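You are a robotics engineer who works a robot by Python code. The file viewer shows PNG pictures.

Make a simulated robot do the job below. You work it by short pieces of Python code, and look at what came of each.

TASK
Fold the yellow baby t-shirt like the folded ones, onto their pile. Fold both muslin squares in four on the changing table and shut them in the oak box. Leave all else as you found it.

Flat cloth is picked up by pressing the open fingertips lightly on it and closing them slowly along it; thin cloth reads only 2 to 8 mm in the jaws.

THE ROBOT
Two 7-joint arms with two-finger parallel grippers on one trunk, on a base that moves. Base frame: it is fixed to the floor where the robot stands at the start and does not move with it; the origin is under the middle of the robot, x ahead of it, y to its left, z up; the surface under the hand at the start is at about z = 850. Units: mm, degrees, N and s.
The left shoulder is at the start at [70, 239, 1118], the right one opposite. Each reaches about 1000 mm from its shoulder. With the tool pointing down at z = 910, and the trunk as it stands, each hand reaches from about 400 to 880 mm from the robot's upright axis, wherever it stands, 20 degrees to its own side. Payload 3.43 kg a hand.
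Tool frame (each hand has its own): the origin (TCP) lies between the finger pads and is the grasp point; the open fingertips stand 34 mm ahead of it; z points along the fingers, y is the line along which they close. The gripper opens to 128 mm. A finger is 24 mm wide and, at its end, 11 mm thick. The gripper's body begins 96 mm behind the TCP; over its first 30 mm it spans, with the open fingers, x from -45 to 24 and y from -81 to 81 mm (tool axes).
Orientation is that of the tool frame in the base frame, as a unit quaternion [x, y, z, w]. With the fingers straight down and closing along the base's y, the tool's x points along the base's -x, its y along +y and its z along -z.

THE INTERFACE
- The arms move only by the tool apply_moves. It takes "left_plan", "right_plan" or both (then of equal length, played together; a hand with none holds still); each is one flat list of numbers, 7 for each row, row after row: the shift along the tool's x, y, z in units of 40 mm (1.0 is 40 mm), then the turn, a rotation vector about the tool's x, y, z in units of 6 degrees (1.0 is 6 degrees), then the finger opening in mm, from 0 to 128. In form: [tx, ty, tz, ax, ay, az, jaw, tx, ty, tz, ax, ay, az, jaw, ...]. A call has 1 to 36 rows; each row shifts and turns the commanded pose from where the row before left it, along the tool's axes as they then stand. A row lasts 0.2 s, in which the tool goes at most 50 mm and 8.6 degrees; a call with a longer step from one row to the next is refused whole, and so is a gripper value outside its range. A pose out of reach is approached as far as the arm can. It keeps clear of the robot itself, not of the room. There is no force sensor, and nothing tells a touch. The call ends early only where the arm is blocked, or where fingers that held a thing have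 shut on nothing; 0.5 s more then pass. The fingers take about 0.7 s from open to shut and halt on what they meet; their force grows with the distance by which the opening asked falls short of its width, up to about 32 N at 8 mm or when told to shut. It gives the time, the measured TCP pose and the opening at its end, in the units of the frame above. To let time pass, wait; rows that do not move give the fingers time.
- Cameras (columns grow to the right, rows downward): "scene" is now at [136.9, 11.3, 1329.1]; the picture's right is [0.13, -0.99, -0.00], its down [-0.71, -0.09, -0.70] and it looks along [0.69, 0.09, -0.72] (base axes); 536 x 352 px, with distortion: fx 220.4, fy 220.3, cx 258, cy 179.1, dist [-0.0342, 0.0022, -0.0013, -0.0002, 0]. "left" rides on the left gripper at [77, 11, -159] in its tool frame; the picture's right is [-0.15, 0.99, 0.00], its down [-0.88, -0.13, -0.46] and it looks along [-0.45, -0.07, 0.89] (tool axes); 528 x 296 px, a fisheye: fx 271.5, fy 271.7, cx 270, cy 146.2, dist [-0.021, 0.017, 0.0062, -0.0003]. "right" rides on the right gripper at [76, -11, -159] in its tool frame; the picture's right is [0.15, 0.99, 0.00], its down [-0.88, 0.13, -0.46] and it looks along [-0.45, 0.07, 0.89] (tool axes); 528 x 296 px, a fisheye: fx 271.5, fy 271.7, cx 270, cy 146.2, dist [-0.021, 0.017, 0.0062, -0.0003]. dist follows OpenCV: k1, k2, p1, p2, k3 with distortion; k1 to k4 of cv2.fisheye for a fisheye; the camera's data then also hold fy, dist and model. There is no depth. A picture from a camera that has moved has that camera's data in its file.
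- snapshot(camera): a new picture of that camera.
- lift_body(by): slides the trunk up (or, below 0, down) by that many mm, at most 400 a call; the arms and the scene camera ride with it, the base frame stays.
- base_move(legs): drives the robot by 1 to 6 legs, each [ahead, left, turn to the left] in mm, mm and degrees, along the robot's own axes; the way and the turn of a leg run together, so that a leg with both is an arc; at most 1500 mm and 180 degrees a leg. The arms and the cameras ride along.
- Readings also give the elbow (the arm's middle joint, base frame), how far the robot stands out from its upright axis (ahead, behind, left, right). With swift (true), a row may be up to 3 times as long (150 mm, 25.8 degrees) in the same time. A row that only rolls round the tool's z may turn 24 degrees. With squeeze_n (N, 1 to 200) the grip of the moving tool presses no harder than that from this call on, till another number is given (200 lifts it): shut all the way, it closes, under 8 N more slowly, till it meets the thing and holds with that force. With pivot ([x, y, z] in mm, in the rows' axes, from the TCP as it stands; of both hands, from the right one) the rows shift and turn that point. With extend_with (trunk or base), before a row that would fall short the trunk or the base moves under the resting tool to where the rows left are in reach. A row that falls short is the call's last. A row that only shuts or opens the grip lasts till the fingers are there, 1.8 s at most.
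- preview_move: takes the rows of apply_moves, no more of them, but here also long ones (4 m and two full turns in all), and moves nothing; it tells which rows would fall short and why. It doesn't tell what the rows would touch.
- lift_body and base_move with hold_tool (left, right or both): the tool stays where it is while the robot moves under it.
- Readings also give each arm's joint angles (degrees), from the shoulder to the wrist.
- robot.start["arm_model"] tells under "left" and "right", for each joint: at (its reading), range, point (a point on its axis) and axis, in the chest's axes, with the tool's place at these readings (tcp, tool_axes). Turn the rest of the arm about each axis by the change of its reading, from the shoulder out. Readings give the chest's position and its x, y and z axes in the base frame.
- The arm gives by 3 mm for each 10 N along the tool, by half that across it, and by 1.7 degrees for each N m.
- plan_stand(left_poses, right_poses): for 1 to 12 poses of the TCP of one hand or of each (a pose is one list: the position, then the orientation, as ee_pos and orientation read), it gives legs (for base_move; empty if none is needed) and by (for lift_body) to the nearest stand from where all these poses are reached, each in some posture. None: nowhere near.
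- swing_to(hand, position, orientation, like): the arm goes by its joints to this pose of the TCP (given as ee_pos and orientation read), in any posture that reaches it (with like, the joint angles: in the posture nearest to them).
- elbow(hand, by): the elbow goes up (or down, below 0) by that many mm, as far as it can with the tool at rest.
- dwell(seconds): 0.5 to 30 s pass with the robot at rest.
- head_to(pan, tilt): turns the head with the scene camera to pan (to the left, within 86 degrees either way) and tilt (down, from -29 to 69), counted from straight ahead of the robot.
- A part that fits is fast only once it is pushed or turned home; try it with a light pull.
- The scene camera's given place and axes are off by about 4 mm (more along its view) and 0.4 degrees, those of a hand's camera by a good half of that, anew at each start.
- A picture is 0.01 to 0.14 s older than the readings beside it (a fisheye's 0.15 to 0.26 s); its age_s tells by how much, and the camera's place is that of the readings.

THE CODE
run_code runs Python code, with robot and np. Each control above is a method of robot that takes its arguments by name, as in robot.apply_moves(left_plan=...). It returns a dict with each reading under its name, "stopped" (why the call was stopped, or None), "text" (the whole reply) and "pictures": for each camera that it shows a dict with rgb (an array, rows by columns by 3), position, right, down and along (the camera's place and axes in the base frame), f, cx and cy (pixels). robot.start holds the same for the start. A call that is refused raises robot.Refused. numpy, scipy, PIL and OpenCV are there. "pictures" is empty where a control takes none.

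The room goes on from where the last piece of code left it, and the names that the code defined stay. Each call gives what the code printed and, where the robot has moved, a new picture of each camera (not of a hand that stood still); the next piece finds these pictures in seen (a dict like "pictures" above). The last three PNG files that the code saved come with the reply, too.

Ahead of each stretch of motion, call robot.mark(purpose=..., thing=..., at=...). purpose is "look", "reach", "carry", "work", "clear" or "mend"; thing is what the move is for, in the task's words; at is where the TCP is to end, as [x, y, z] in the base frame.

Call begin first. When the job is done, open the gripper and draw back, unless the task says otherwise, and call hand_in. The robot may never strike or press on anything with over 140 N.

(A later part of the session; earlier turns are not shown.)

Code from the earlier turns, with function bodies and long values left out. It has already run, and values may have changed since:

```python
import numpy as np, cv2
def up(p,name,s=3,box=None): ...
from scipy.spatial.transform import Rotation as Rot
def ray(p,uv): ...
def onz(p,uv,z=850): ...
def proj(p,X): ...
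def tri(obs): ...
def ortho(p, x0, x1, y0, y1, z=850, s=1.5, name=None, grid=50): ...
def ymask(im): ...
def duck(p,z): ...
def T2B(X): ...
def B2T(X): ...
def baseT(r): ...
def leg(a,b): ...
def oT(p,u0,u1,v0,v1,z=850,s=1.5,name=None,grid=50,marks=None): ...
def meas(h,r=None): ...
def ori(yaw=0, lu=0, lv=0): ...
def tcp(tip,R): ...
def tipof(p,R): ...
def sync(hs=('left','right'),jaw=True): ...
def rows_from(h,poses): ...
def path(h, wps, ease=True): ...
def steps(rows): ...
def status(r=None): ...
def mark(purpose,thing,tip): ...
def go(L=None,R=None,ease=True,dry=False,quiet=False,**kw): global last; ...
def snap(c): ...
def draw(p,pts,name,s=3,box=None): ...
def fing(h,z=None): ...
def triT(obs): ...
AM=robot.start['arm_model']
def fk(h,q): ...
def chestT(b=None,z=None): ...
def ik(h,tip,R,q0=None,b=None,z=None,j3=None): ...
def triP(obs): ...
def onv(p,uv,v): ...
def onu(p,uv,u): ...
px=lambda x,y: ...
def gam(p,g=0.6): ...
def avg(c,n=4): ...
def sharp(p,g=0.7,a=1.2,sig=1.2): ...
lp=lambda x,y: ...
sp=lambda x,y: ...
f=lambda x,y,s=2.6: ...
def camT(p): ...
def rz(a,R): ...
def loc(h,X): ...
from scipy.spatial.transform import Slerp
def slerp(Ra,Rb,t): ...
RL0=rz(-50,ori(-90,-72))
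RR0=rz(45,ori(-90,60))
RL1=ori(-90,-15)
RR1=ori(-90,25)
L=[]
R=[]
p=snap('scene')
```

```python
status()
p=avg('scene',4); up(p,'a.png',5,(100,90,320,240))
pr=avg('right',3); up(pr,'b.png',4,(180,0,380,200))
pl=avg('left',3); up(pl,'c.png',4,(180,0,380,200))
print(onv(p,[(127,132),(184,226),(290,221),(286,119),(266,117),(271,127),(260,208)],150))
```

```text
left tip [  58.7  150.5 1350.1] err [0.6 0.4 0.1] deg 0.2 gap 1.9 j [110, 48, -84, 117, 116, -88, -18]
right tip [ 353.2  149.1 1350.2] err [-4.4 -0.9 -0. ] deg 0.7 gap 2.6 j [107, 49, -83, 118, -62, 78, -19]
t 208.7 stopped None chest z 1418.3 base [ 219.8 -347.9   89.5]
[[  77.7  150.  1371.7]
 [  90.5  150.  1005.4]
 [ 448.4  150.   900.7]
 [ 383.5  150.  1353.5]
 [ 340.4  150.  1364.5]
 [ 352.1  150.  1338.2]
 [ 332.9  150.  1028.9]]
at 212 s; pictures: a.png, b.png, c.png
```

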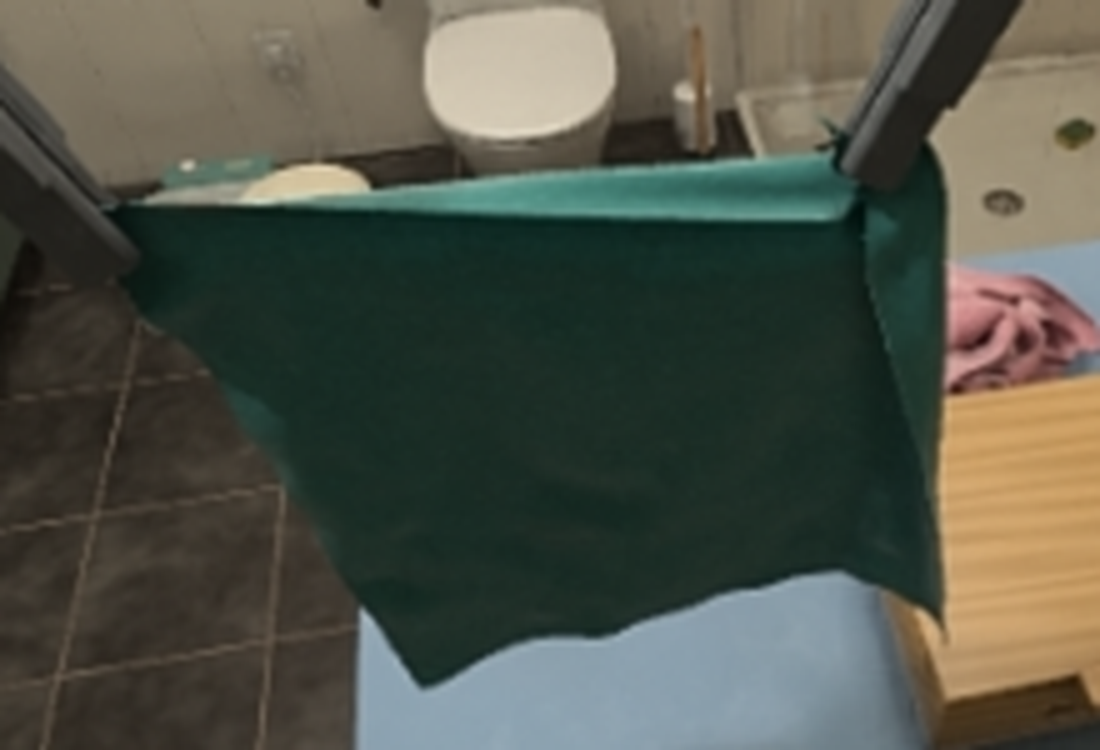

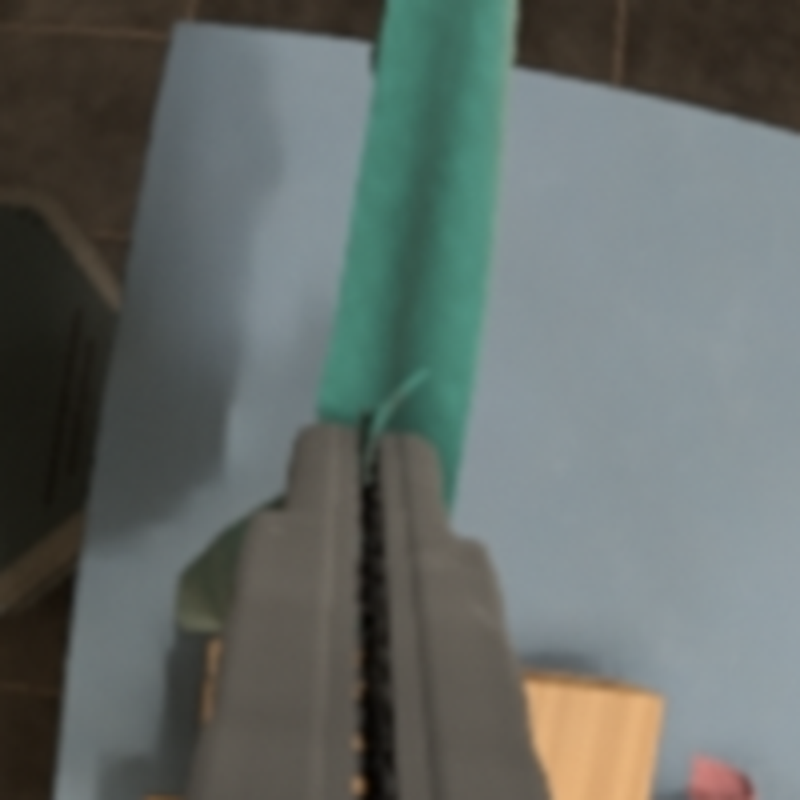

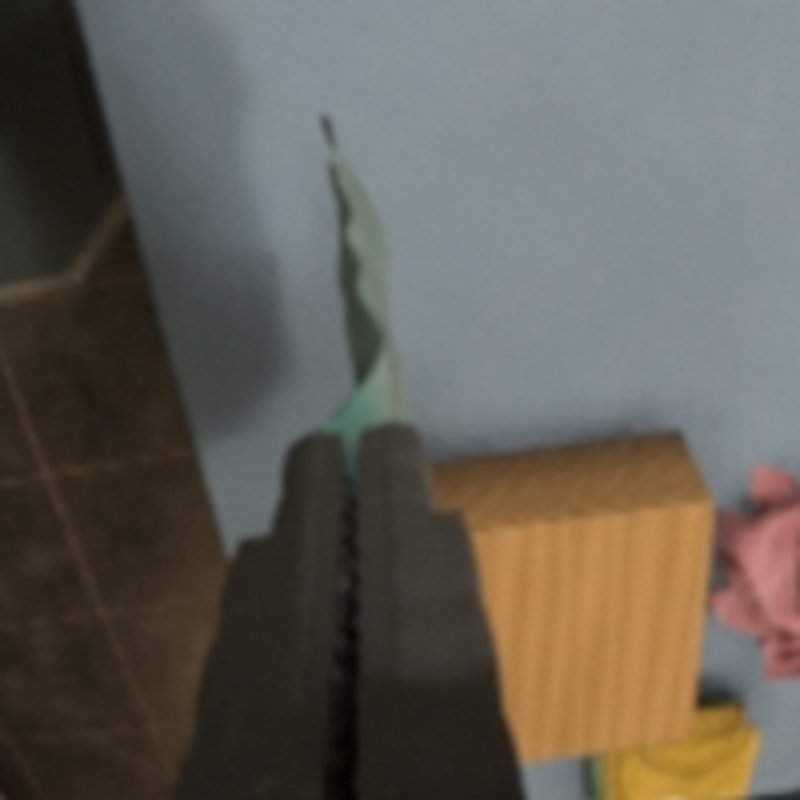

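```python
RR2=ori(10,5,10); RL2=ori(-90,-15,0)
L=[(14,(28,170,1345),RL2,0)]; R=[(14,(318,170,1345),RR2,0)]
pv=go(L=L,R=R,dry=True)
if 'every row' in pv['text']:
    mark('work','teal muslin square',R[-1][1])
    go(L=L,R=R)
    p=avg('scene',3); up(p,'a.png',4,(70,70,340,260))
```

```text
[(np.float64(3.4), np.float64(0.0), 14), (np.float64(5.2), np.float64(7.1), 14)] 1.0
every row is in reach
left tip [  27.8  170.6 1344.6] err [-0.3  0.6 -0.4] deg 0.2 gap 1.9 j [109, 51, -84, 114, 115, -90, -23]
right tip [ 316.6  169.6 1345. ] err [-1.4 -0.4  0. ] deg 0.2 gap 2.2 j [104, 29, -79, 102, -63, 102, -112]
t 216.1 stopped None chest z 1418.4 base [ 219.8 -347.9   89.5]
["left joints allow a turn about the tool's z of: [150.0, -220.0]", "right joints allow a turn about the tool's z of: [320.0, -60.0]"]
at 217 s; pictures: scene, right, left, a.png
```

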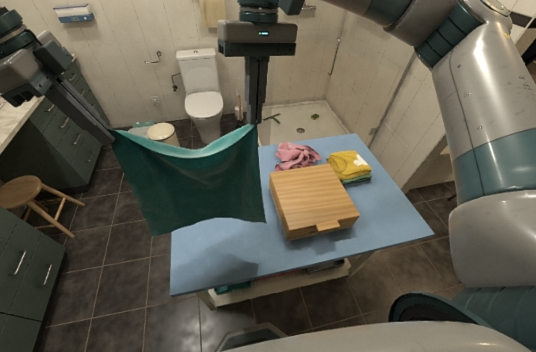

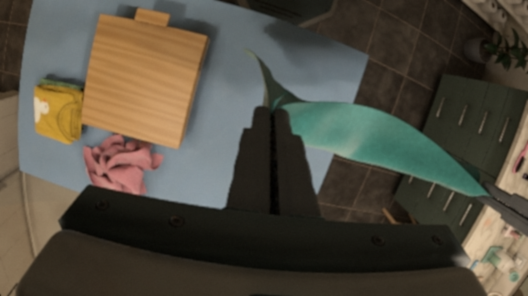

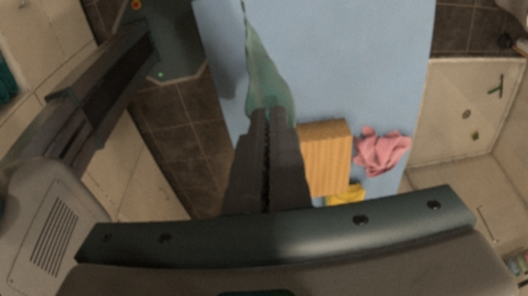

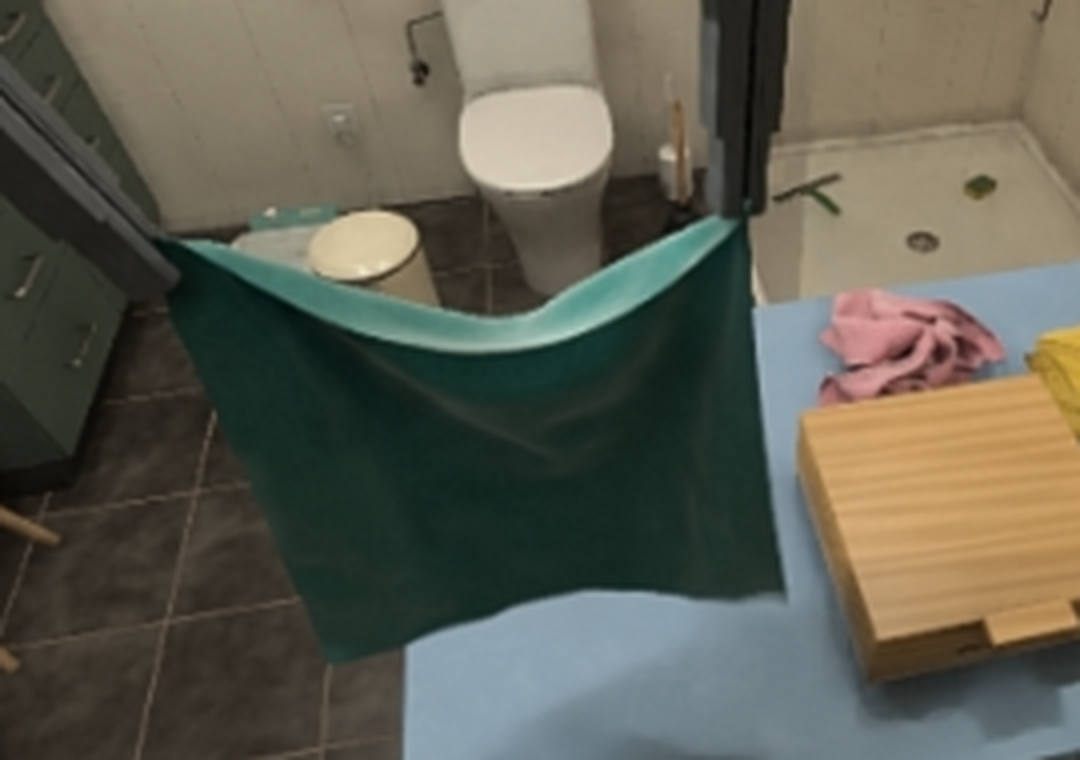

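```python
p=avg('scene',4); pr=avg('right',4); pl=avg('left',4)
up(gam(pr,0.7) if False else pr,'b.png',4,(230,30,528,230))
up(p,'a.png',8,(200,100,300,170))
print(triP([(p,(266,220.5)),(pr,(247,48))]))
print(triP([(p,(153,236)),(pl,(243,2))]))
print(onv(p,[(112,130),(190,150),(183,158),(252,124),(153,236),(266,220),(222,218)],170))
```

```text
(array([ 337.6,  106. , 1025.2]), [array([-1. , -0.1]), array([-1.3, -1. ])])
(array([  -1.6,  136. , 1006.2]), [array([ 0.4, -0.4]), array([-0.7, -0.5])])
[[  44.4  170.  1366.9]
 [ 173.4  170.  1290.1]
 [ 153.1  170.  1269.6]
 [ 314.5  170.  1337.5]
 [ -27.   170.   944.2]
 [ 361.1  170.   907. ]
 [ 207.8  170.   978.3]]
at 218 s; pictures: b.png, a.png
```

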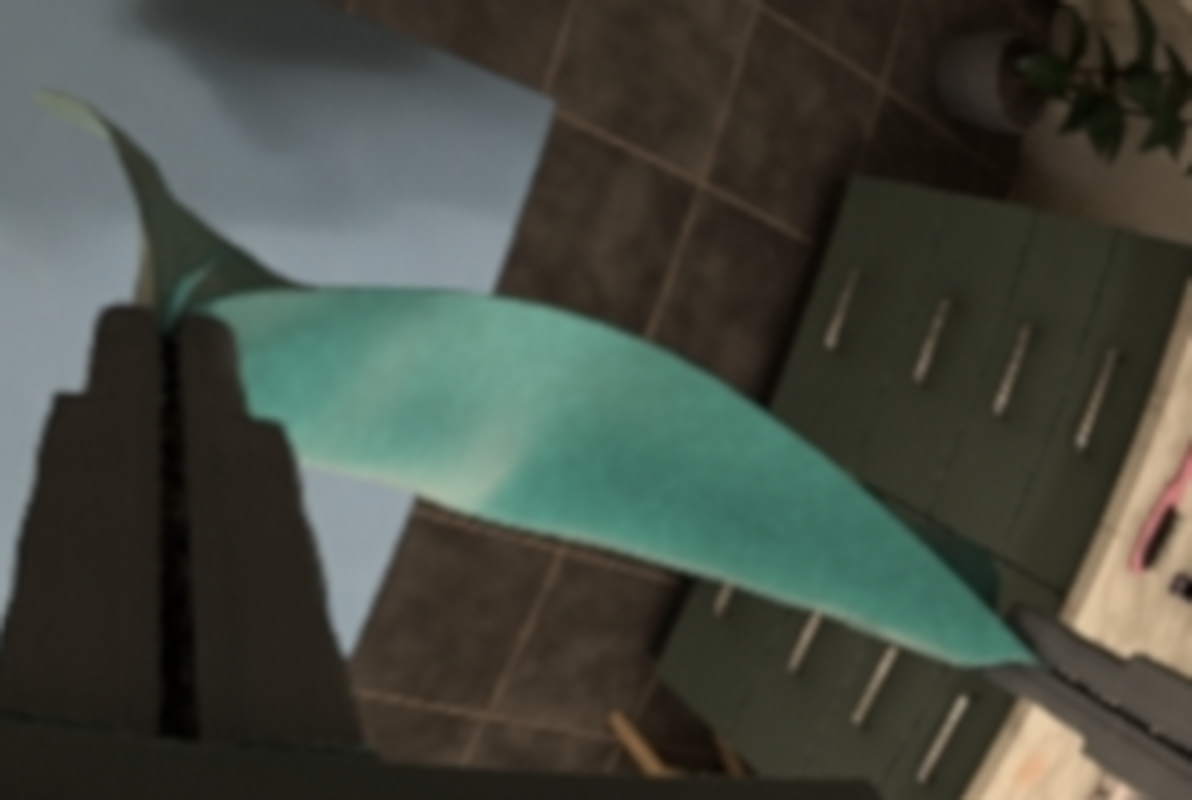

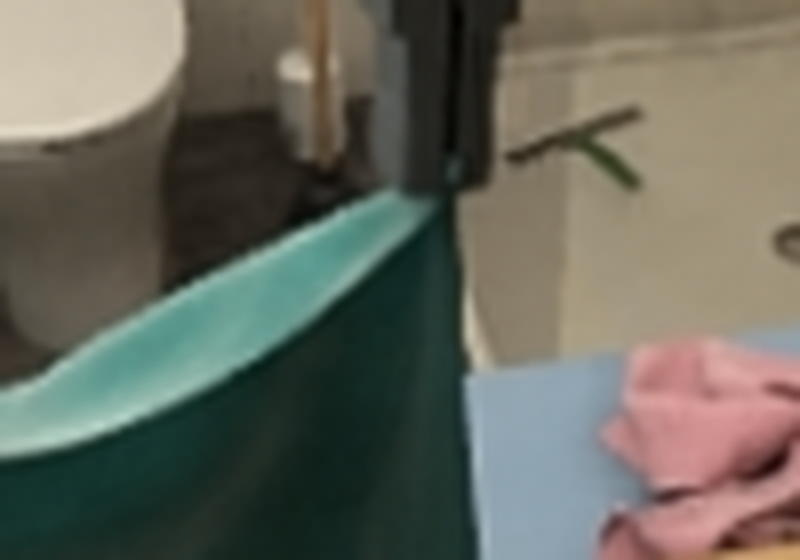

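```python
RR2=ori(20,5,5); RL2=ori(-90,-15,0)
L=[(6,(45,220,1350),RL2,0)]; R=[(6,(360,220,1338),RR2,0)]
mark('work','teal muslin square',(360,220,1208))
go(L=L,R=R)
last=robot.lift_body(by=-130); sync(); status()
p=avg('scene',3); up(p,'a.png',4,(70,70,340,290))
```

```text
left tip [  44.5  221.1 1349.1] err [-0.6  1.1 -0.9] deg 0.2 gap 1.9 j [108, 45, -84, 104, 114, -91, -27]
right tip [ 359.1  219.6 1337.7] err [-1.  -0.5 -0.2] deg 0.3 gap 2.2 j [105, 33, -82, 98, -69, 101, -131]
t 219.8 stopped None chest z 1419.0 base [ 219.8 -347.9   89.5]
["left joints allow a turn about the tool's z of: [150.0, -230.0]", "right joints allow a turn about the tool's z of: [330.0, -40.0]"]
left tip [  44.9  220.4 1220.2] err [0. 0. 0.] deg 0.0 gap 1.9 j [109, 45, -85, 104, 114, -90, -28]
right tip [ 359.1  218.7 1208.3] err [0. 0. 0.] deg 0.0 gap 2.2 j [106, 33, -83, 98, -68, 101, -131]
t 222.1 stopped None chest z 1286.9 base [ 219.8 -347.9   89.5]
at 223 s; pictures: scene, right, left, a.png
```

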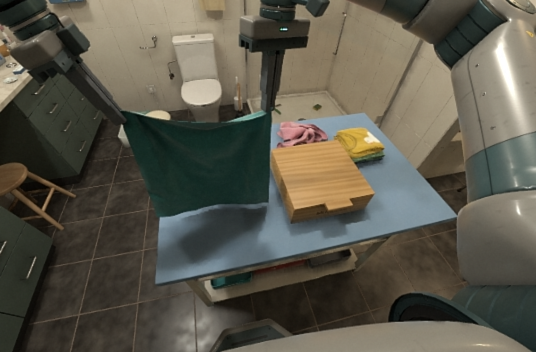

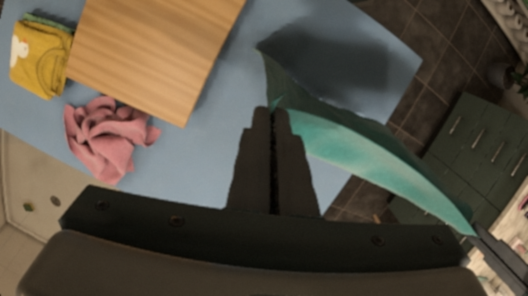

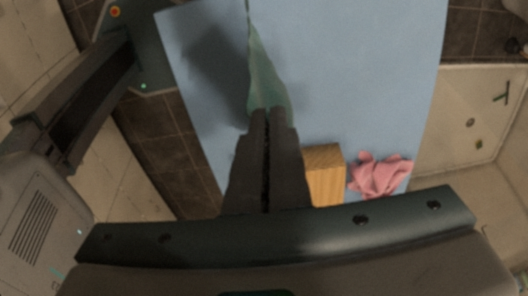

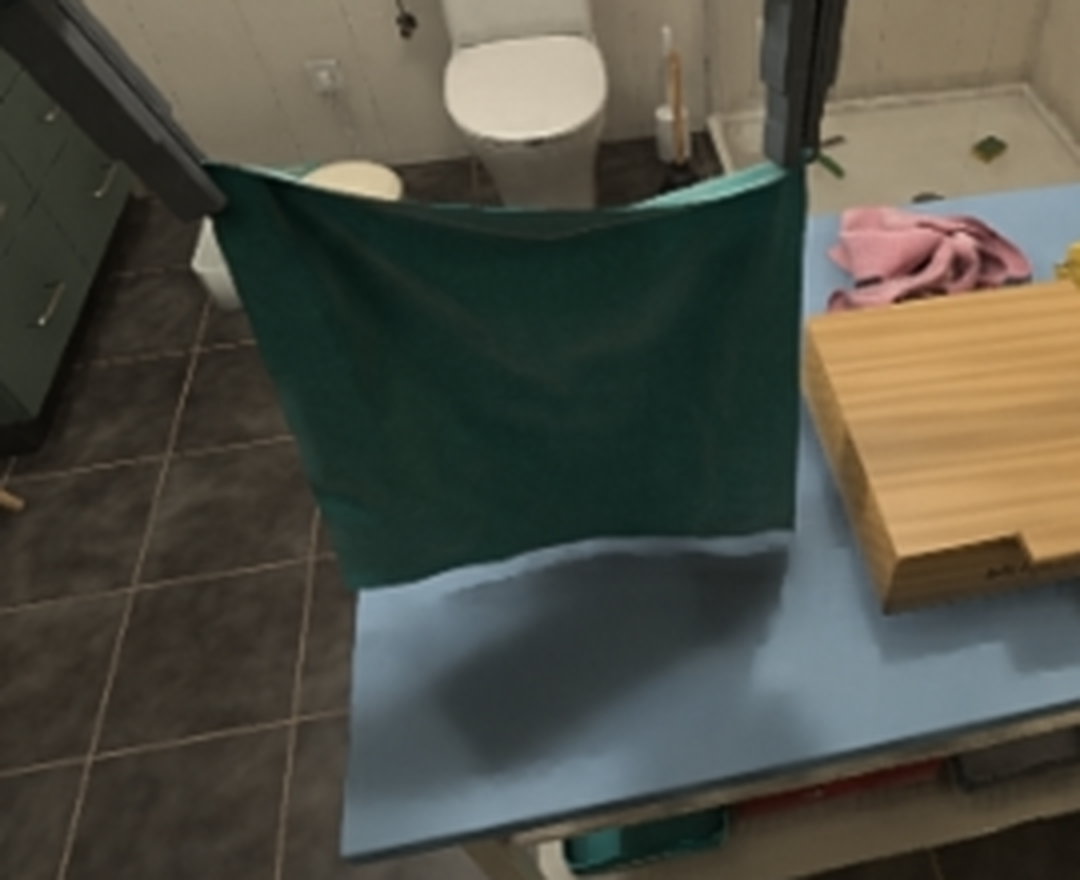

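```python
RR3=ori(25,5,-14); RL3=ori(-90,-15,-14)
L=[(16,(58,515,992),RL3,0)]; R=[(16,(378,503,985),RR3,0)]
pv=go(L=L,R=R,dry=True)
if 'every row' in pv['text']:
    mark('work','teal muslin square',R[-1][1])
    go(L=L,R=R)
    p=avg('scene',3); up(p,'a.png',5,(120,80,340,260))
    oT(p,-50,500,100,635,850,1.6,'b.png')
```

```text
[(np.float64(29.8), np.float64(0.9), 16), (np.float64(28.8), np.float64(1.2), 16)] 1.0
every row is in reach
left tip [ 58.5 515.1 990.1] err [ 0.5  0.1 -1.9] deg 0.2 gap 1.9 j [87, 22, -90, 51, 96, -67, -62]
right tip [378.2 503.6 984. ] err [ 0.2  0.7 -1. ] deg 0.2 gap 2.2 j [86, 18, -89, 53, -97, 74, -169]
t 227.1 stopped None chest z 1287.7 base [ 219.8 -347.9   89.5]
["left joints allow a turn about the tool's z of: [100.0, -240.0]", "right joints allow a turn about the tool's z of: [340.0, 0.0]"]
at 227 s; pictures: scene, right, left, a.png, b.png
```

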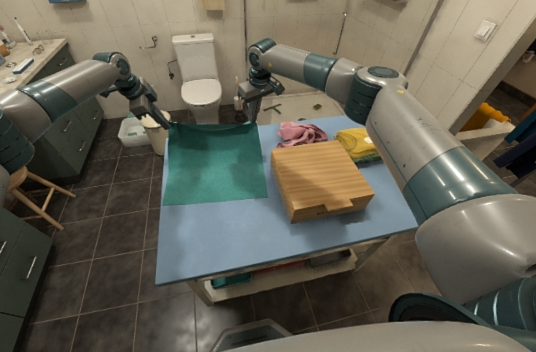

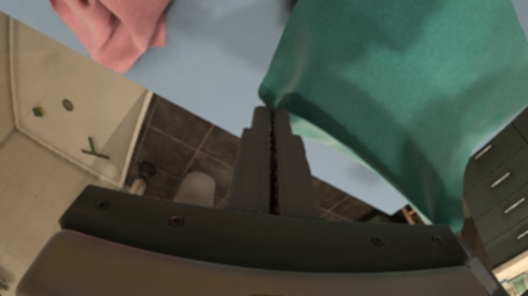

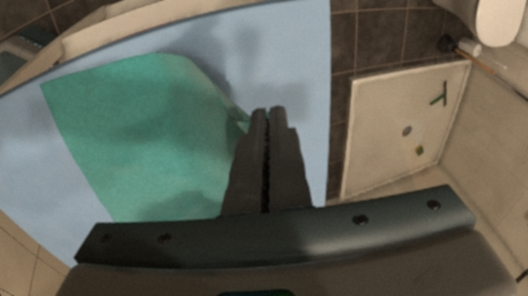

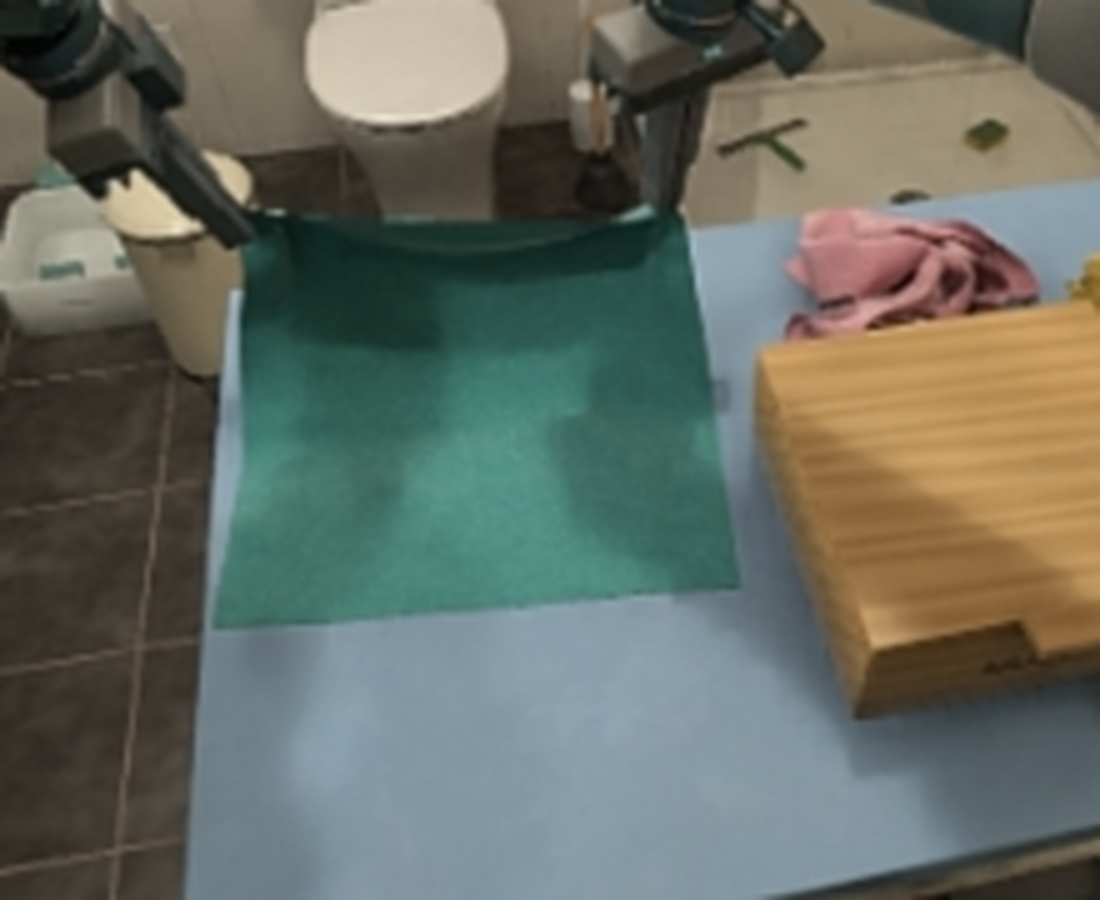

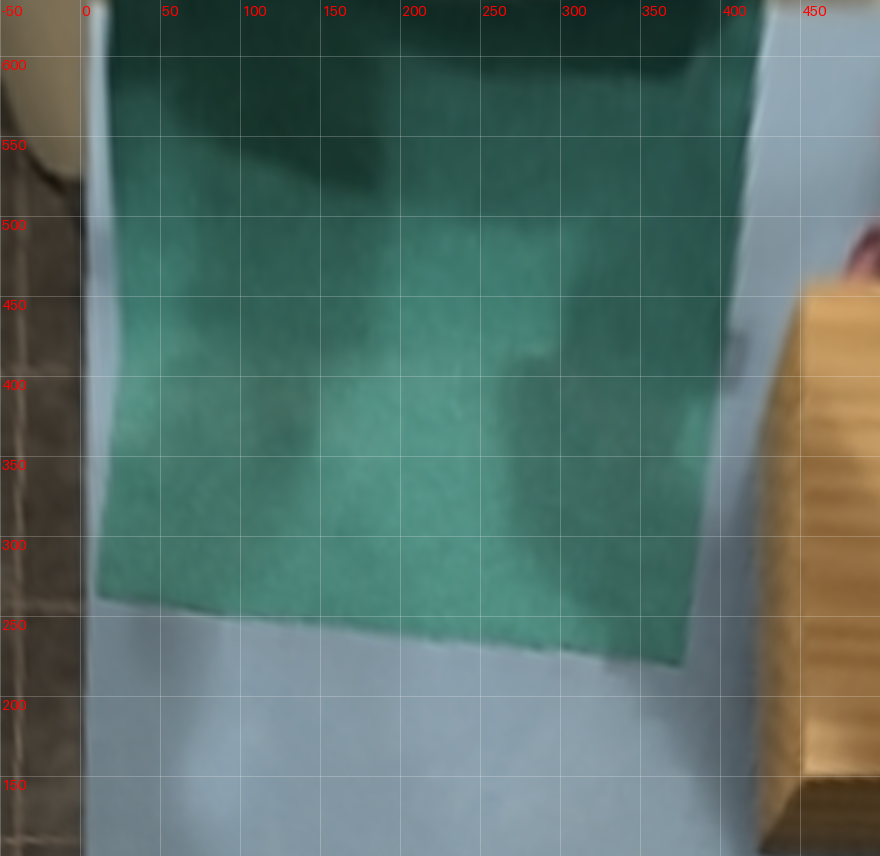

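```python
RLf=ori(-96,-12,-45); RRf=ori(28,0,-5)
L=[(5,(42,450,1004),ori(-93,-14,-22),0),(5,(31,370,950),ori(-95,-13,-35),0),(7,(21,284,870),RLf,0)]
R=[(5,(362,408,992),ori(22,3,-10),0),(5,(352,335,940),ori(25,0,-7),0),(7,(342,260,864),RRf,0)]
print(ik('right',R[-1][1],RRf),ik('right',R[0][1],R[0][2]),ik('left',L[-1][1],RLf))
pv=go(L=L,R=R,dry=True)
if 'every row' in pv['text']:
    mark('work','teal muslin square',R[-1][1])
    go(L=L,R=R)
    p=avg('scene',3); up(p,'a.png',6,(130,110,310,240))
    oT(p,-50,500,150,550,852,2,'b.png')
```

```text
([72, 29, -89, 99, -111, 83, -138], 0.0, [644.0, 89.0, 1171.0]) ([86, 25, -89, 75, -99, 80, -151], 0.0, [613.0, 120.0, 1265.0]) ([58, 52, -90, 121, 14, -59, -6], 0.0, [-334.0, -28.0, 1136.0])
[(np.float64(23.3), np.float64(2.7), 17), (np.float64(24.9), np.float64(1.1), 17)] 1.0
every row is in reach
left tip [ 20.8 283.9 869.6] err [-0.2  0.  -0.4] deg 0.3 gap 1.9 j [64, 52, -97, 122, 13, -59, -1]
right tip [341.  260.4 863.8] err [-1.1  0.5 -0.2] deg 0.3 gap 2.2 j [80, 29, -99, 100, -106, 76, -135]
t 231.1 stopped None chest z 1288.8 base [ 219.8 -347.9   89.5]
["left joints allow a turn about the tool's z of: [210.0, -270.0]", "right joints allow a turn about the tool's z of: [330.0, -40.0]"]
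at 231 s; pictures: scene, right, left, a.png, b.png
```

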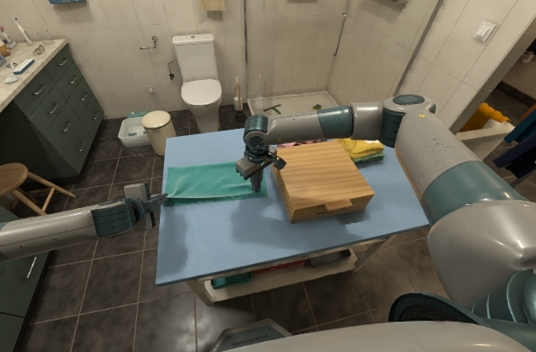

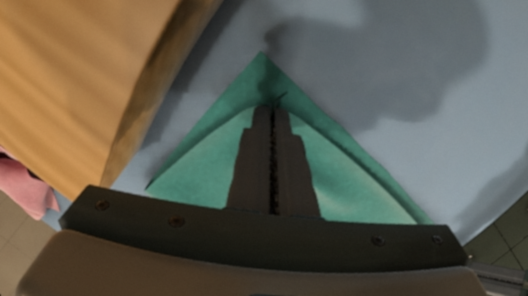

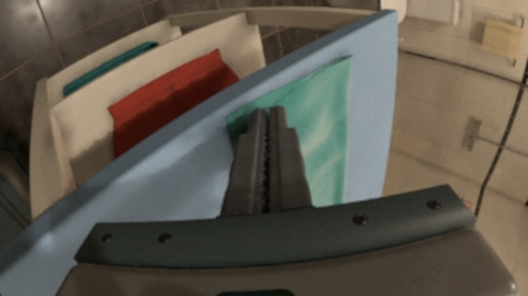

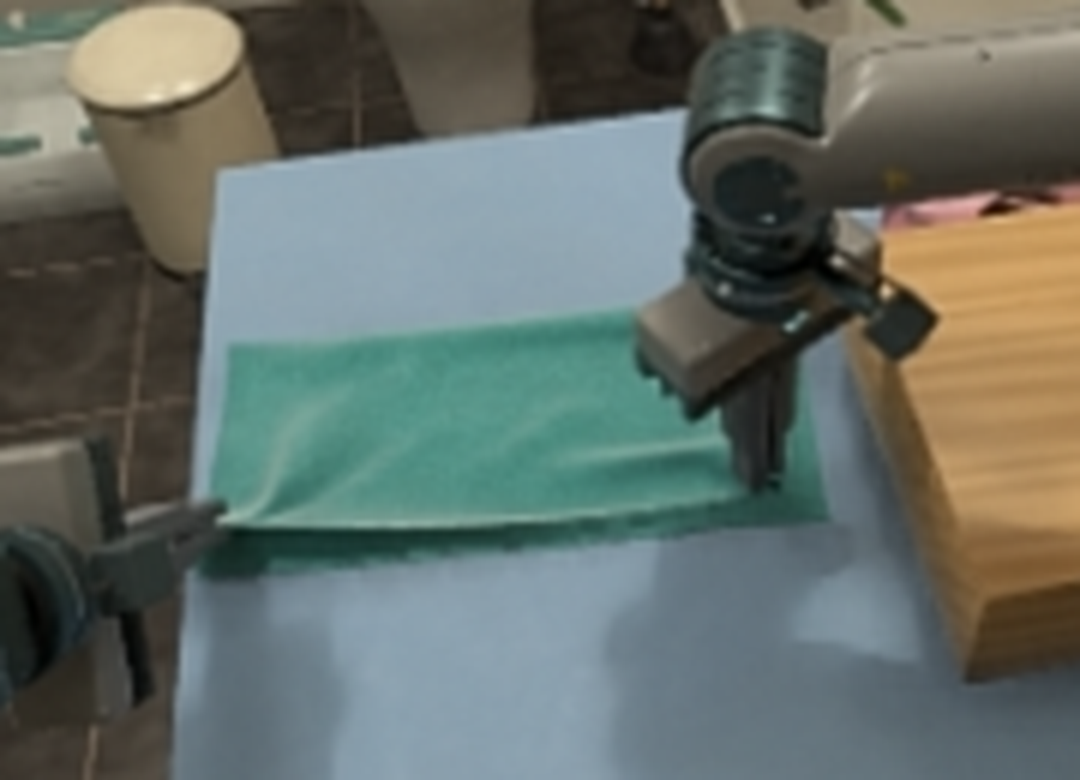

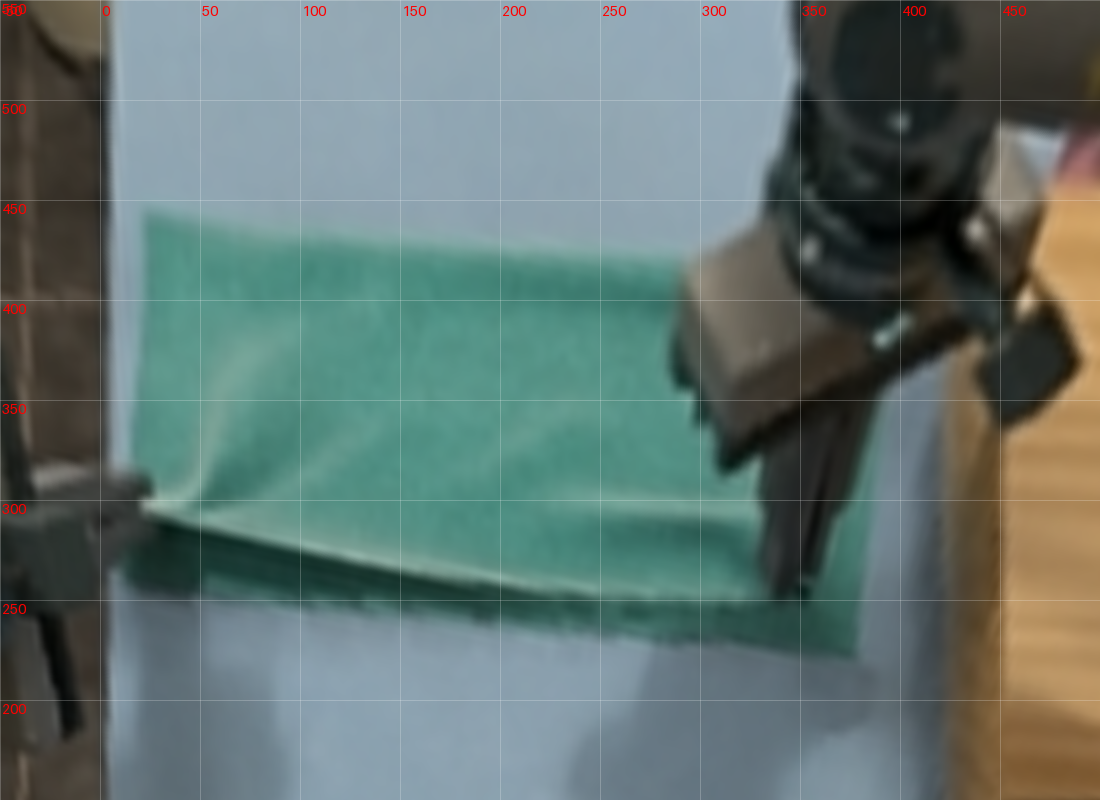

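```python
pr=avg('right',4); pl=avg('left',4)
oT(pr,220,430,190,430,853,4,'a.png',grid=20)
oT(pl,-20,200,230,470,853,4,'b.png',grid=20)
up(sharp(pl,0.8) if False else pl,'c.png',5,(200,40,380,220))
```

```text
at 231 s; pictures: a.png, b.png, c.png
```

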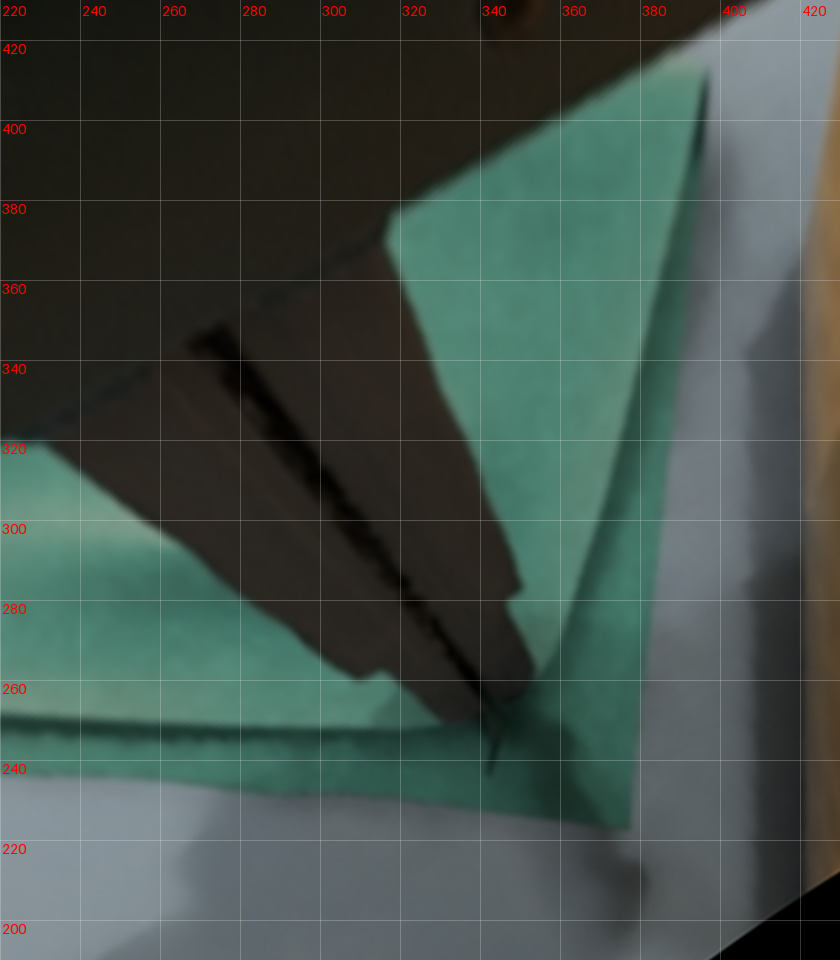

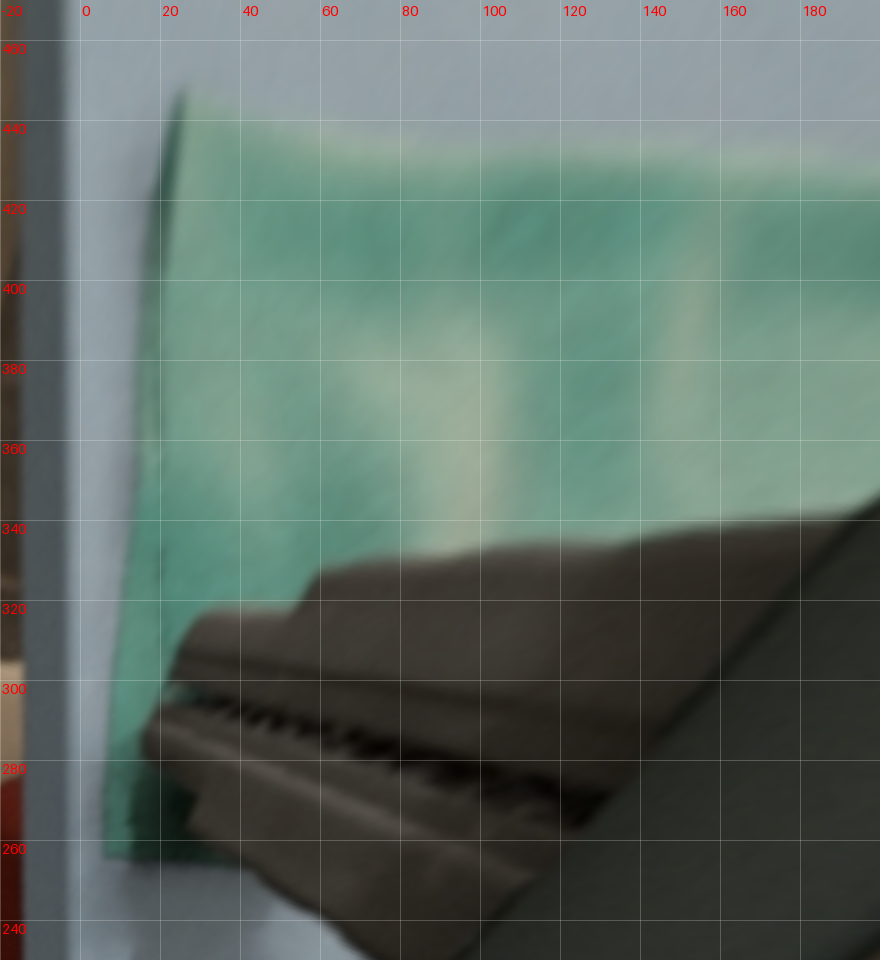

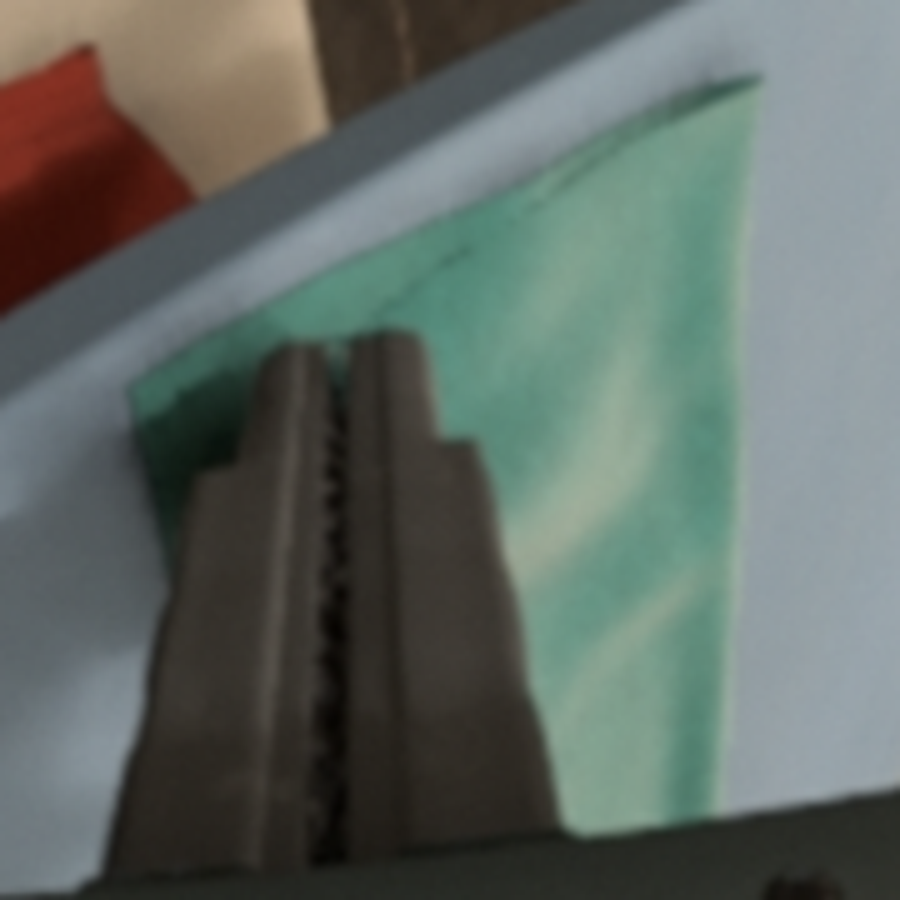

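```python
yl=RLf.apply([0,1,0]); yl=yl*np.sign(yl[2]); zl=RLf.apply([0,0,1])
pL=np.array([18,279,867.]); pR=np.array([346,253,861.])
mark('work','teal muslin square',pR)
go(L=[(3,pL,None,0)],R=[(3,pR,None,0)],quiet=True)
mark('clear','teal muslin square',(356,240,960))
go(L=[(3,pL+7*yl,None,15),(4,pL+7*yl+np.array([-6,-38,14]),None,15),(7,(30,200,980),ori(-55,-8,-20),46)],
   R=[(4,pR+np.array([7,-9,1]),None,46),(3,pR+np.array([8,-10,35]),None,46),(7,(372,260,1000),ori(0,0,0),46)])
p=avg('scene',3); up(p,'a.png',6,(130,110,310,240))
oT(p,-50,500,150,550,852,2,'b.png')
```

```text
["left joints allow a turn about the tool's z of: [210.0, -270.0]", "right joints allow a turn about the tool's z of: [330.0, -40.0]"]
left tip [ 29.2 199.5 979.6] err [-0.7 -0.4 -0.3] deg 0.4 gap 46.2 j [76, 52, -83, 132, 62, -81, 25]
right tip [371.  260.5 999.8] err [-1.   0.6 -0.2] deg 0.3 gap 46.2 j [89, 33, -92, 101, -91, 88, -112]
t 235.7 stopped None chest z 1289.1 base [ 219.8 -347.9   89.5]
["left joints allow a turn about the tool's z of: [220.0, -170.0]", "right joints allow a turn about the tool's z of: [280.0, -50.0]"]
at 236 s; pictures: scene, right, left, a.png, b.png
```

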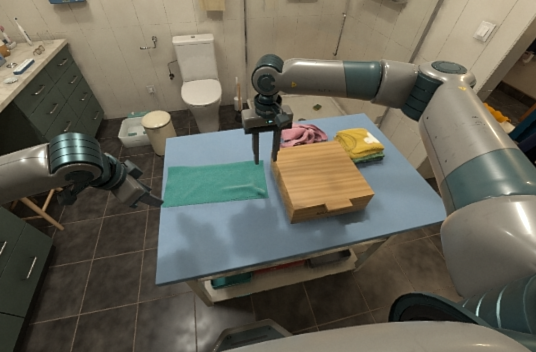

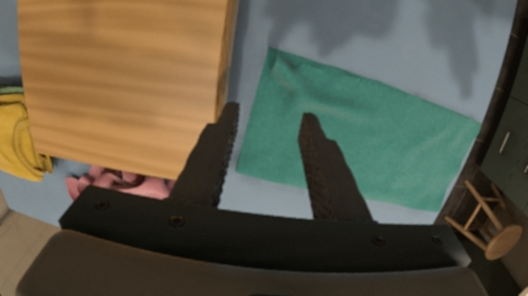

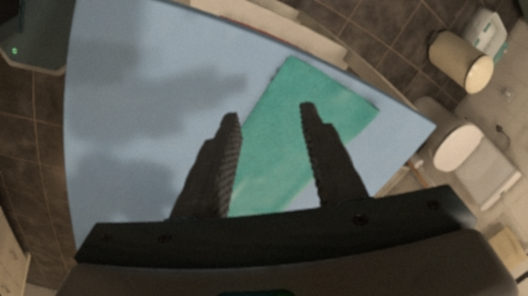

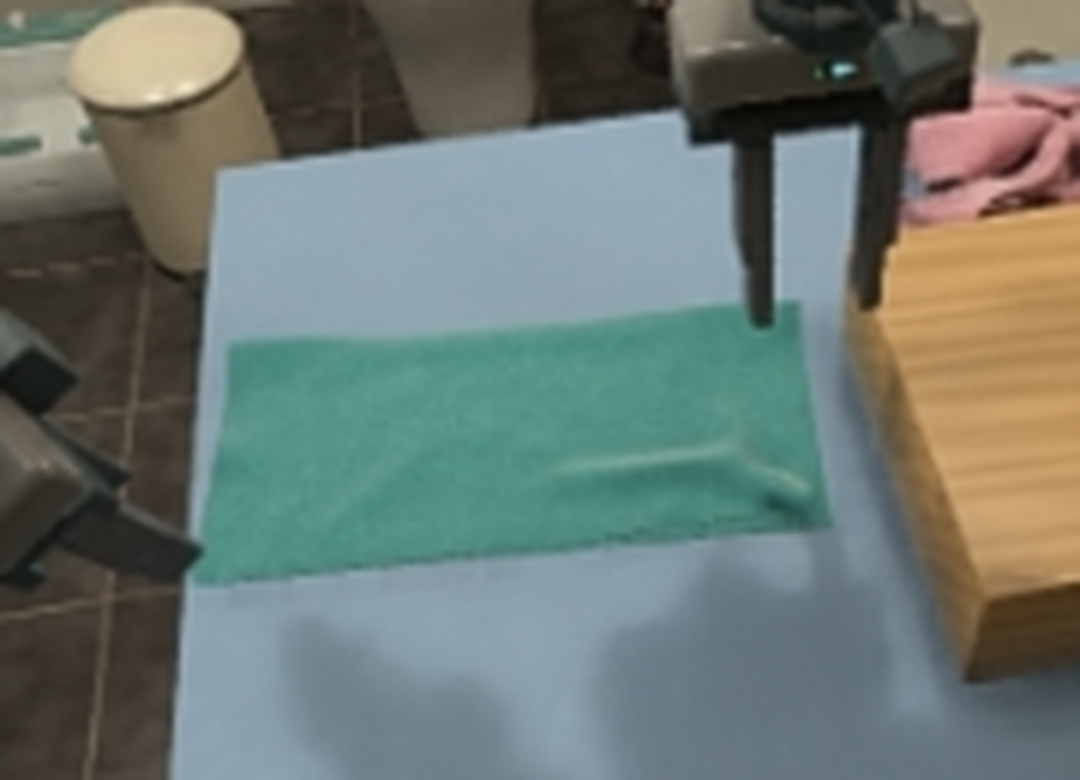

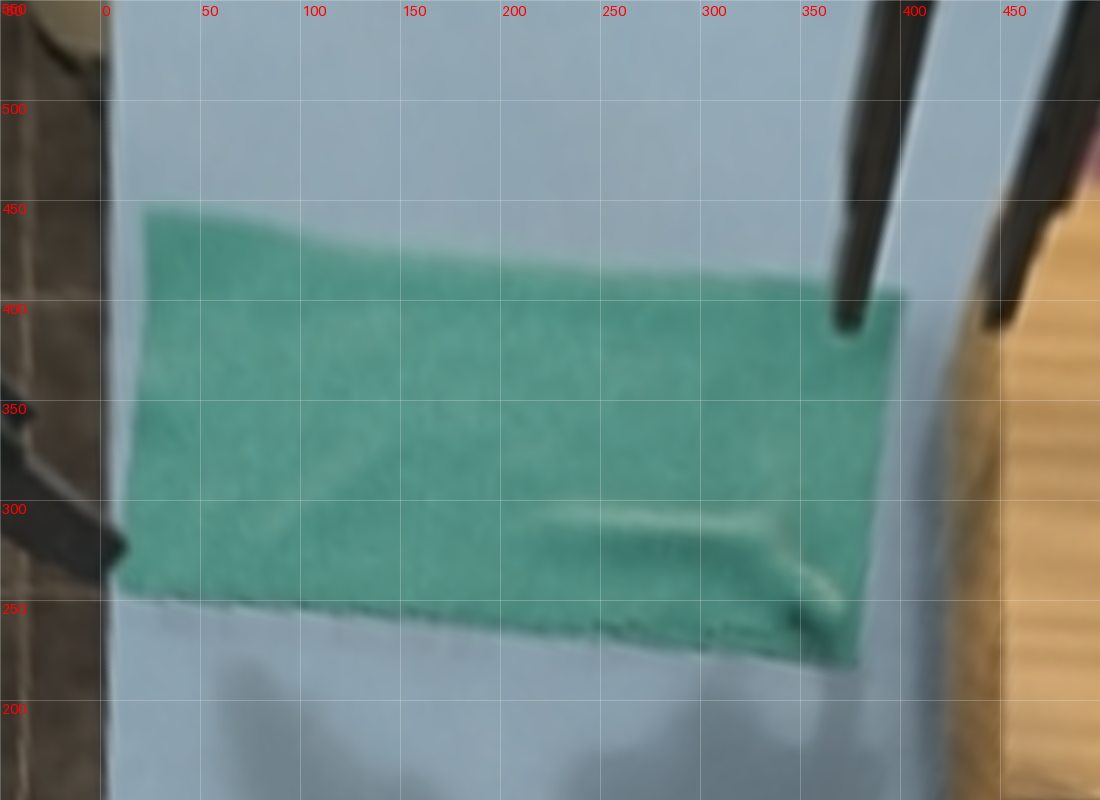

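```python
pr=avg('right',4); pl=avg('left',4)
oT(pr,-20,430,190,470,853,2.4,'a.png',grid=25)
oT(pl,-20,300,210,470,853,3,'b.png',grid=25)
print(last['text'])
print([ (np.round(r,0)).tolist() for r in np.array(AM['left']['range'])])
```

```text
t: 235.7
left_ee_pos: [439.7, -4.7, 1011.3]
left_orientation: [-0.218, 0.958, 0.133, 0.128]
left_finger_gap: 46.2
left_joint angles: [76.2, 51.9, -83.2, 131.5, 62.5, -81.2, 25.4]
left_elbow: [59.0, -122.0, 1224.0]
right_ee_pos: [793.3, 9.1, 1033.8]
right_orientation: [-0.647, 0.763, -0.001, -0.001]
right_finger_gap: 46.2
right_joint angles: [89.3, 32.8, -91.6, 100.8, -91.0, 88.1, -112.5]
right_elbow: [1061.0, -202.0, 1284.0]
left joints allow a turn about the tool's z of: [220.0, -170.0]
right joints allow a turn about the tool's z of: [280.0, -50.0]
trunk travel left (down, up): [-769.0, 171.0]
robot x, y, heading: [542.7, -565.7, 79.9]
stands out: [660.0, 300.0, 630.0, 510.0]
chest position: [546.9, -560.2, 1289.1]
chest axes: [[0.1727, 0.985, -0.0043], [-0.985, 0.1727, -0.0004], [0.0003, 0.0043, 1.0]]
head pan, tilt: [-12.0, 50.0]
[[-66.0, 170.0], [-23.0, 147.0], [-147.0, 147.0], [2.0, 144.0], [-164.0, 164.0], [-115.0, 115.0], [-172.0, 172.0]]
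at 236 s; pictures: a.png, b.png
```

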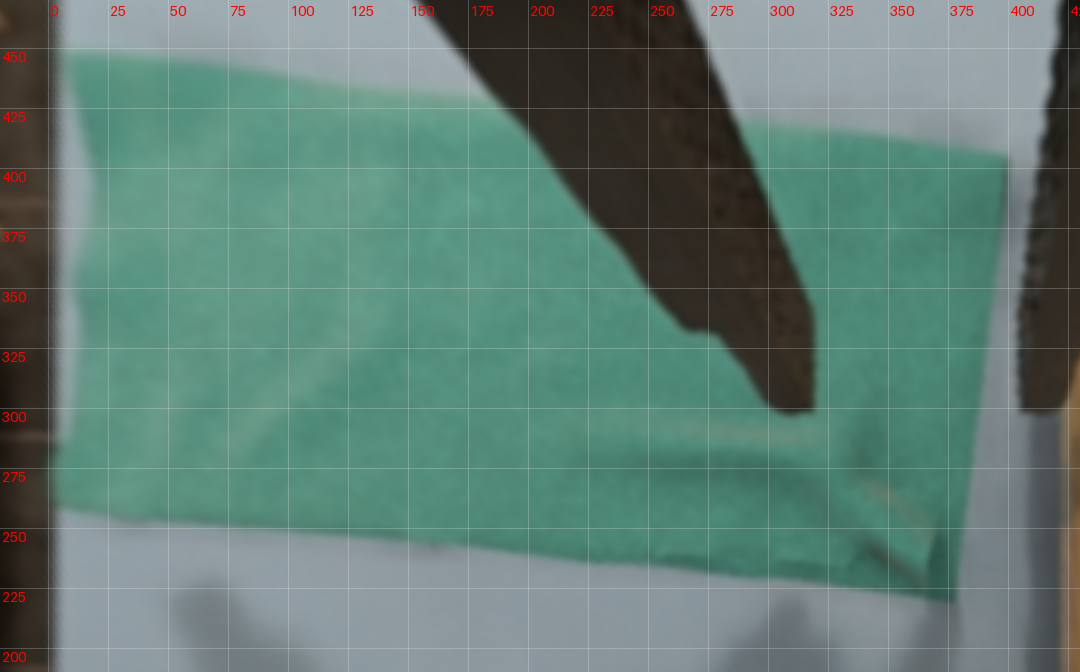

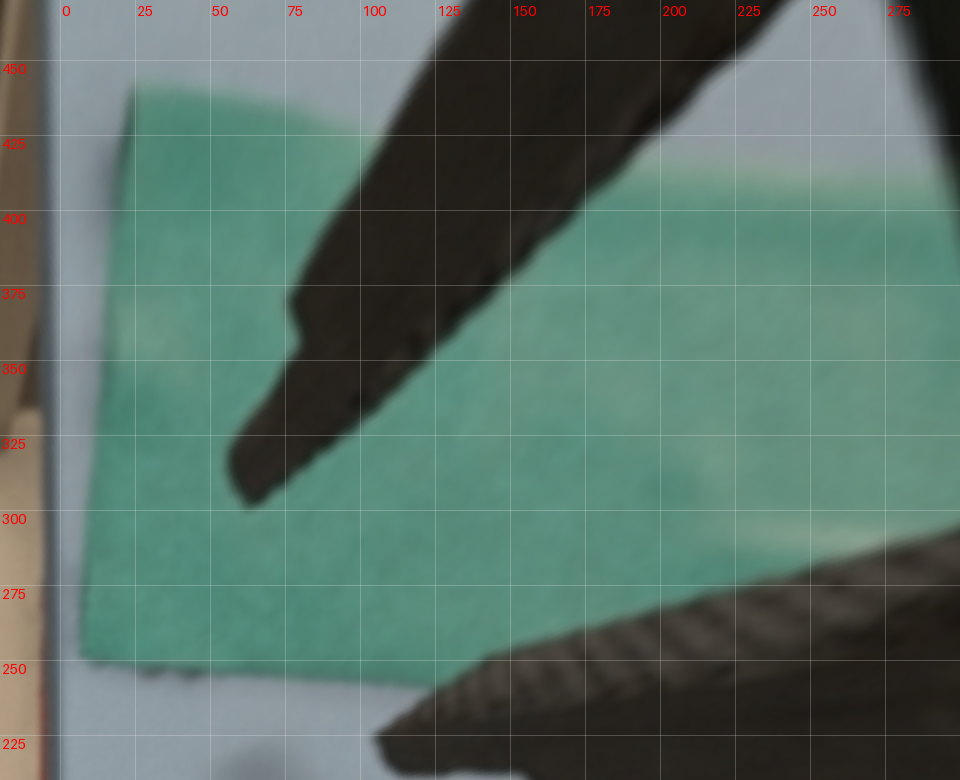

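```python
RN=rz(-6,ori(0,0,-6)); RF=rz(-6,ori(0,0,1))
pN=np.array([194,255,853.]); pF=np.array([210,400,852.])
print(ik('right',pF,RF),ik('left',pN,RN))
L=[(6,(130,228,945),ori(-25,-3,-10),46),(5,pN+[0,0,30],RN,46),(4,pN,None,46)]
R=[(6,(285,392,950),ori(-4,0,0),46),(5,pF+[0,0,30],RF,46),(4,pF,None,46)]
pv=go(L=L,R=R,dry=True)
```

```text
([76, -4, -92, 36, -97, 80, -134], 0.0, [399.0, 133.0, 1191.0]) ([67, 19, -83, 95, 63, -88, 69], 0.0, [-125.0, 108.0, 1130.0])
[(np.float64(24.6), np.float64(5.3), 15), (np.float64(38.1), np.float64(0.7), 15)] 1.0
every row is in reach
at 236 s; pictures: scene
```

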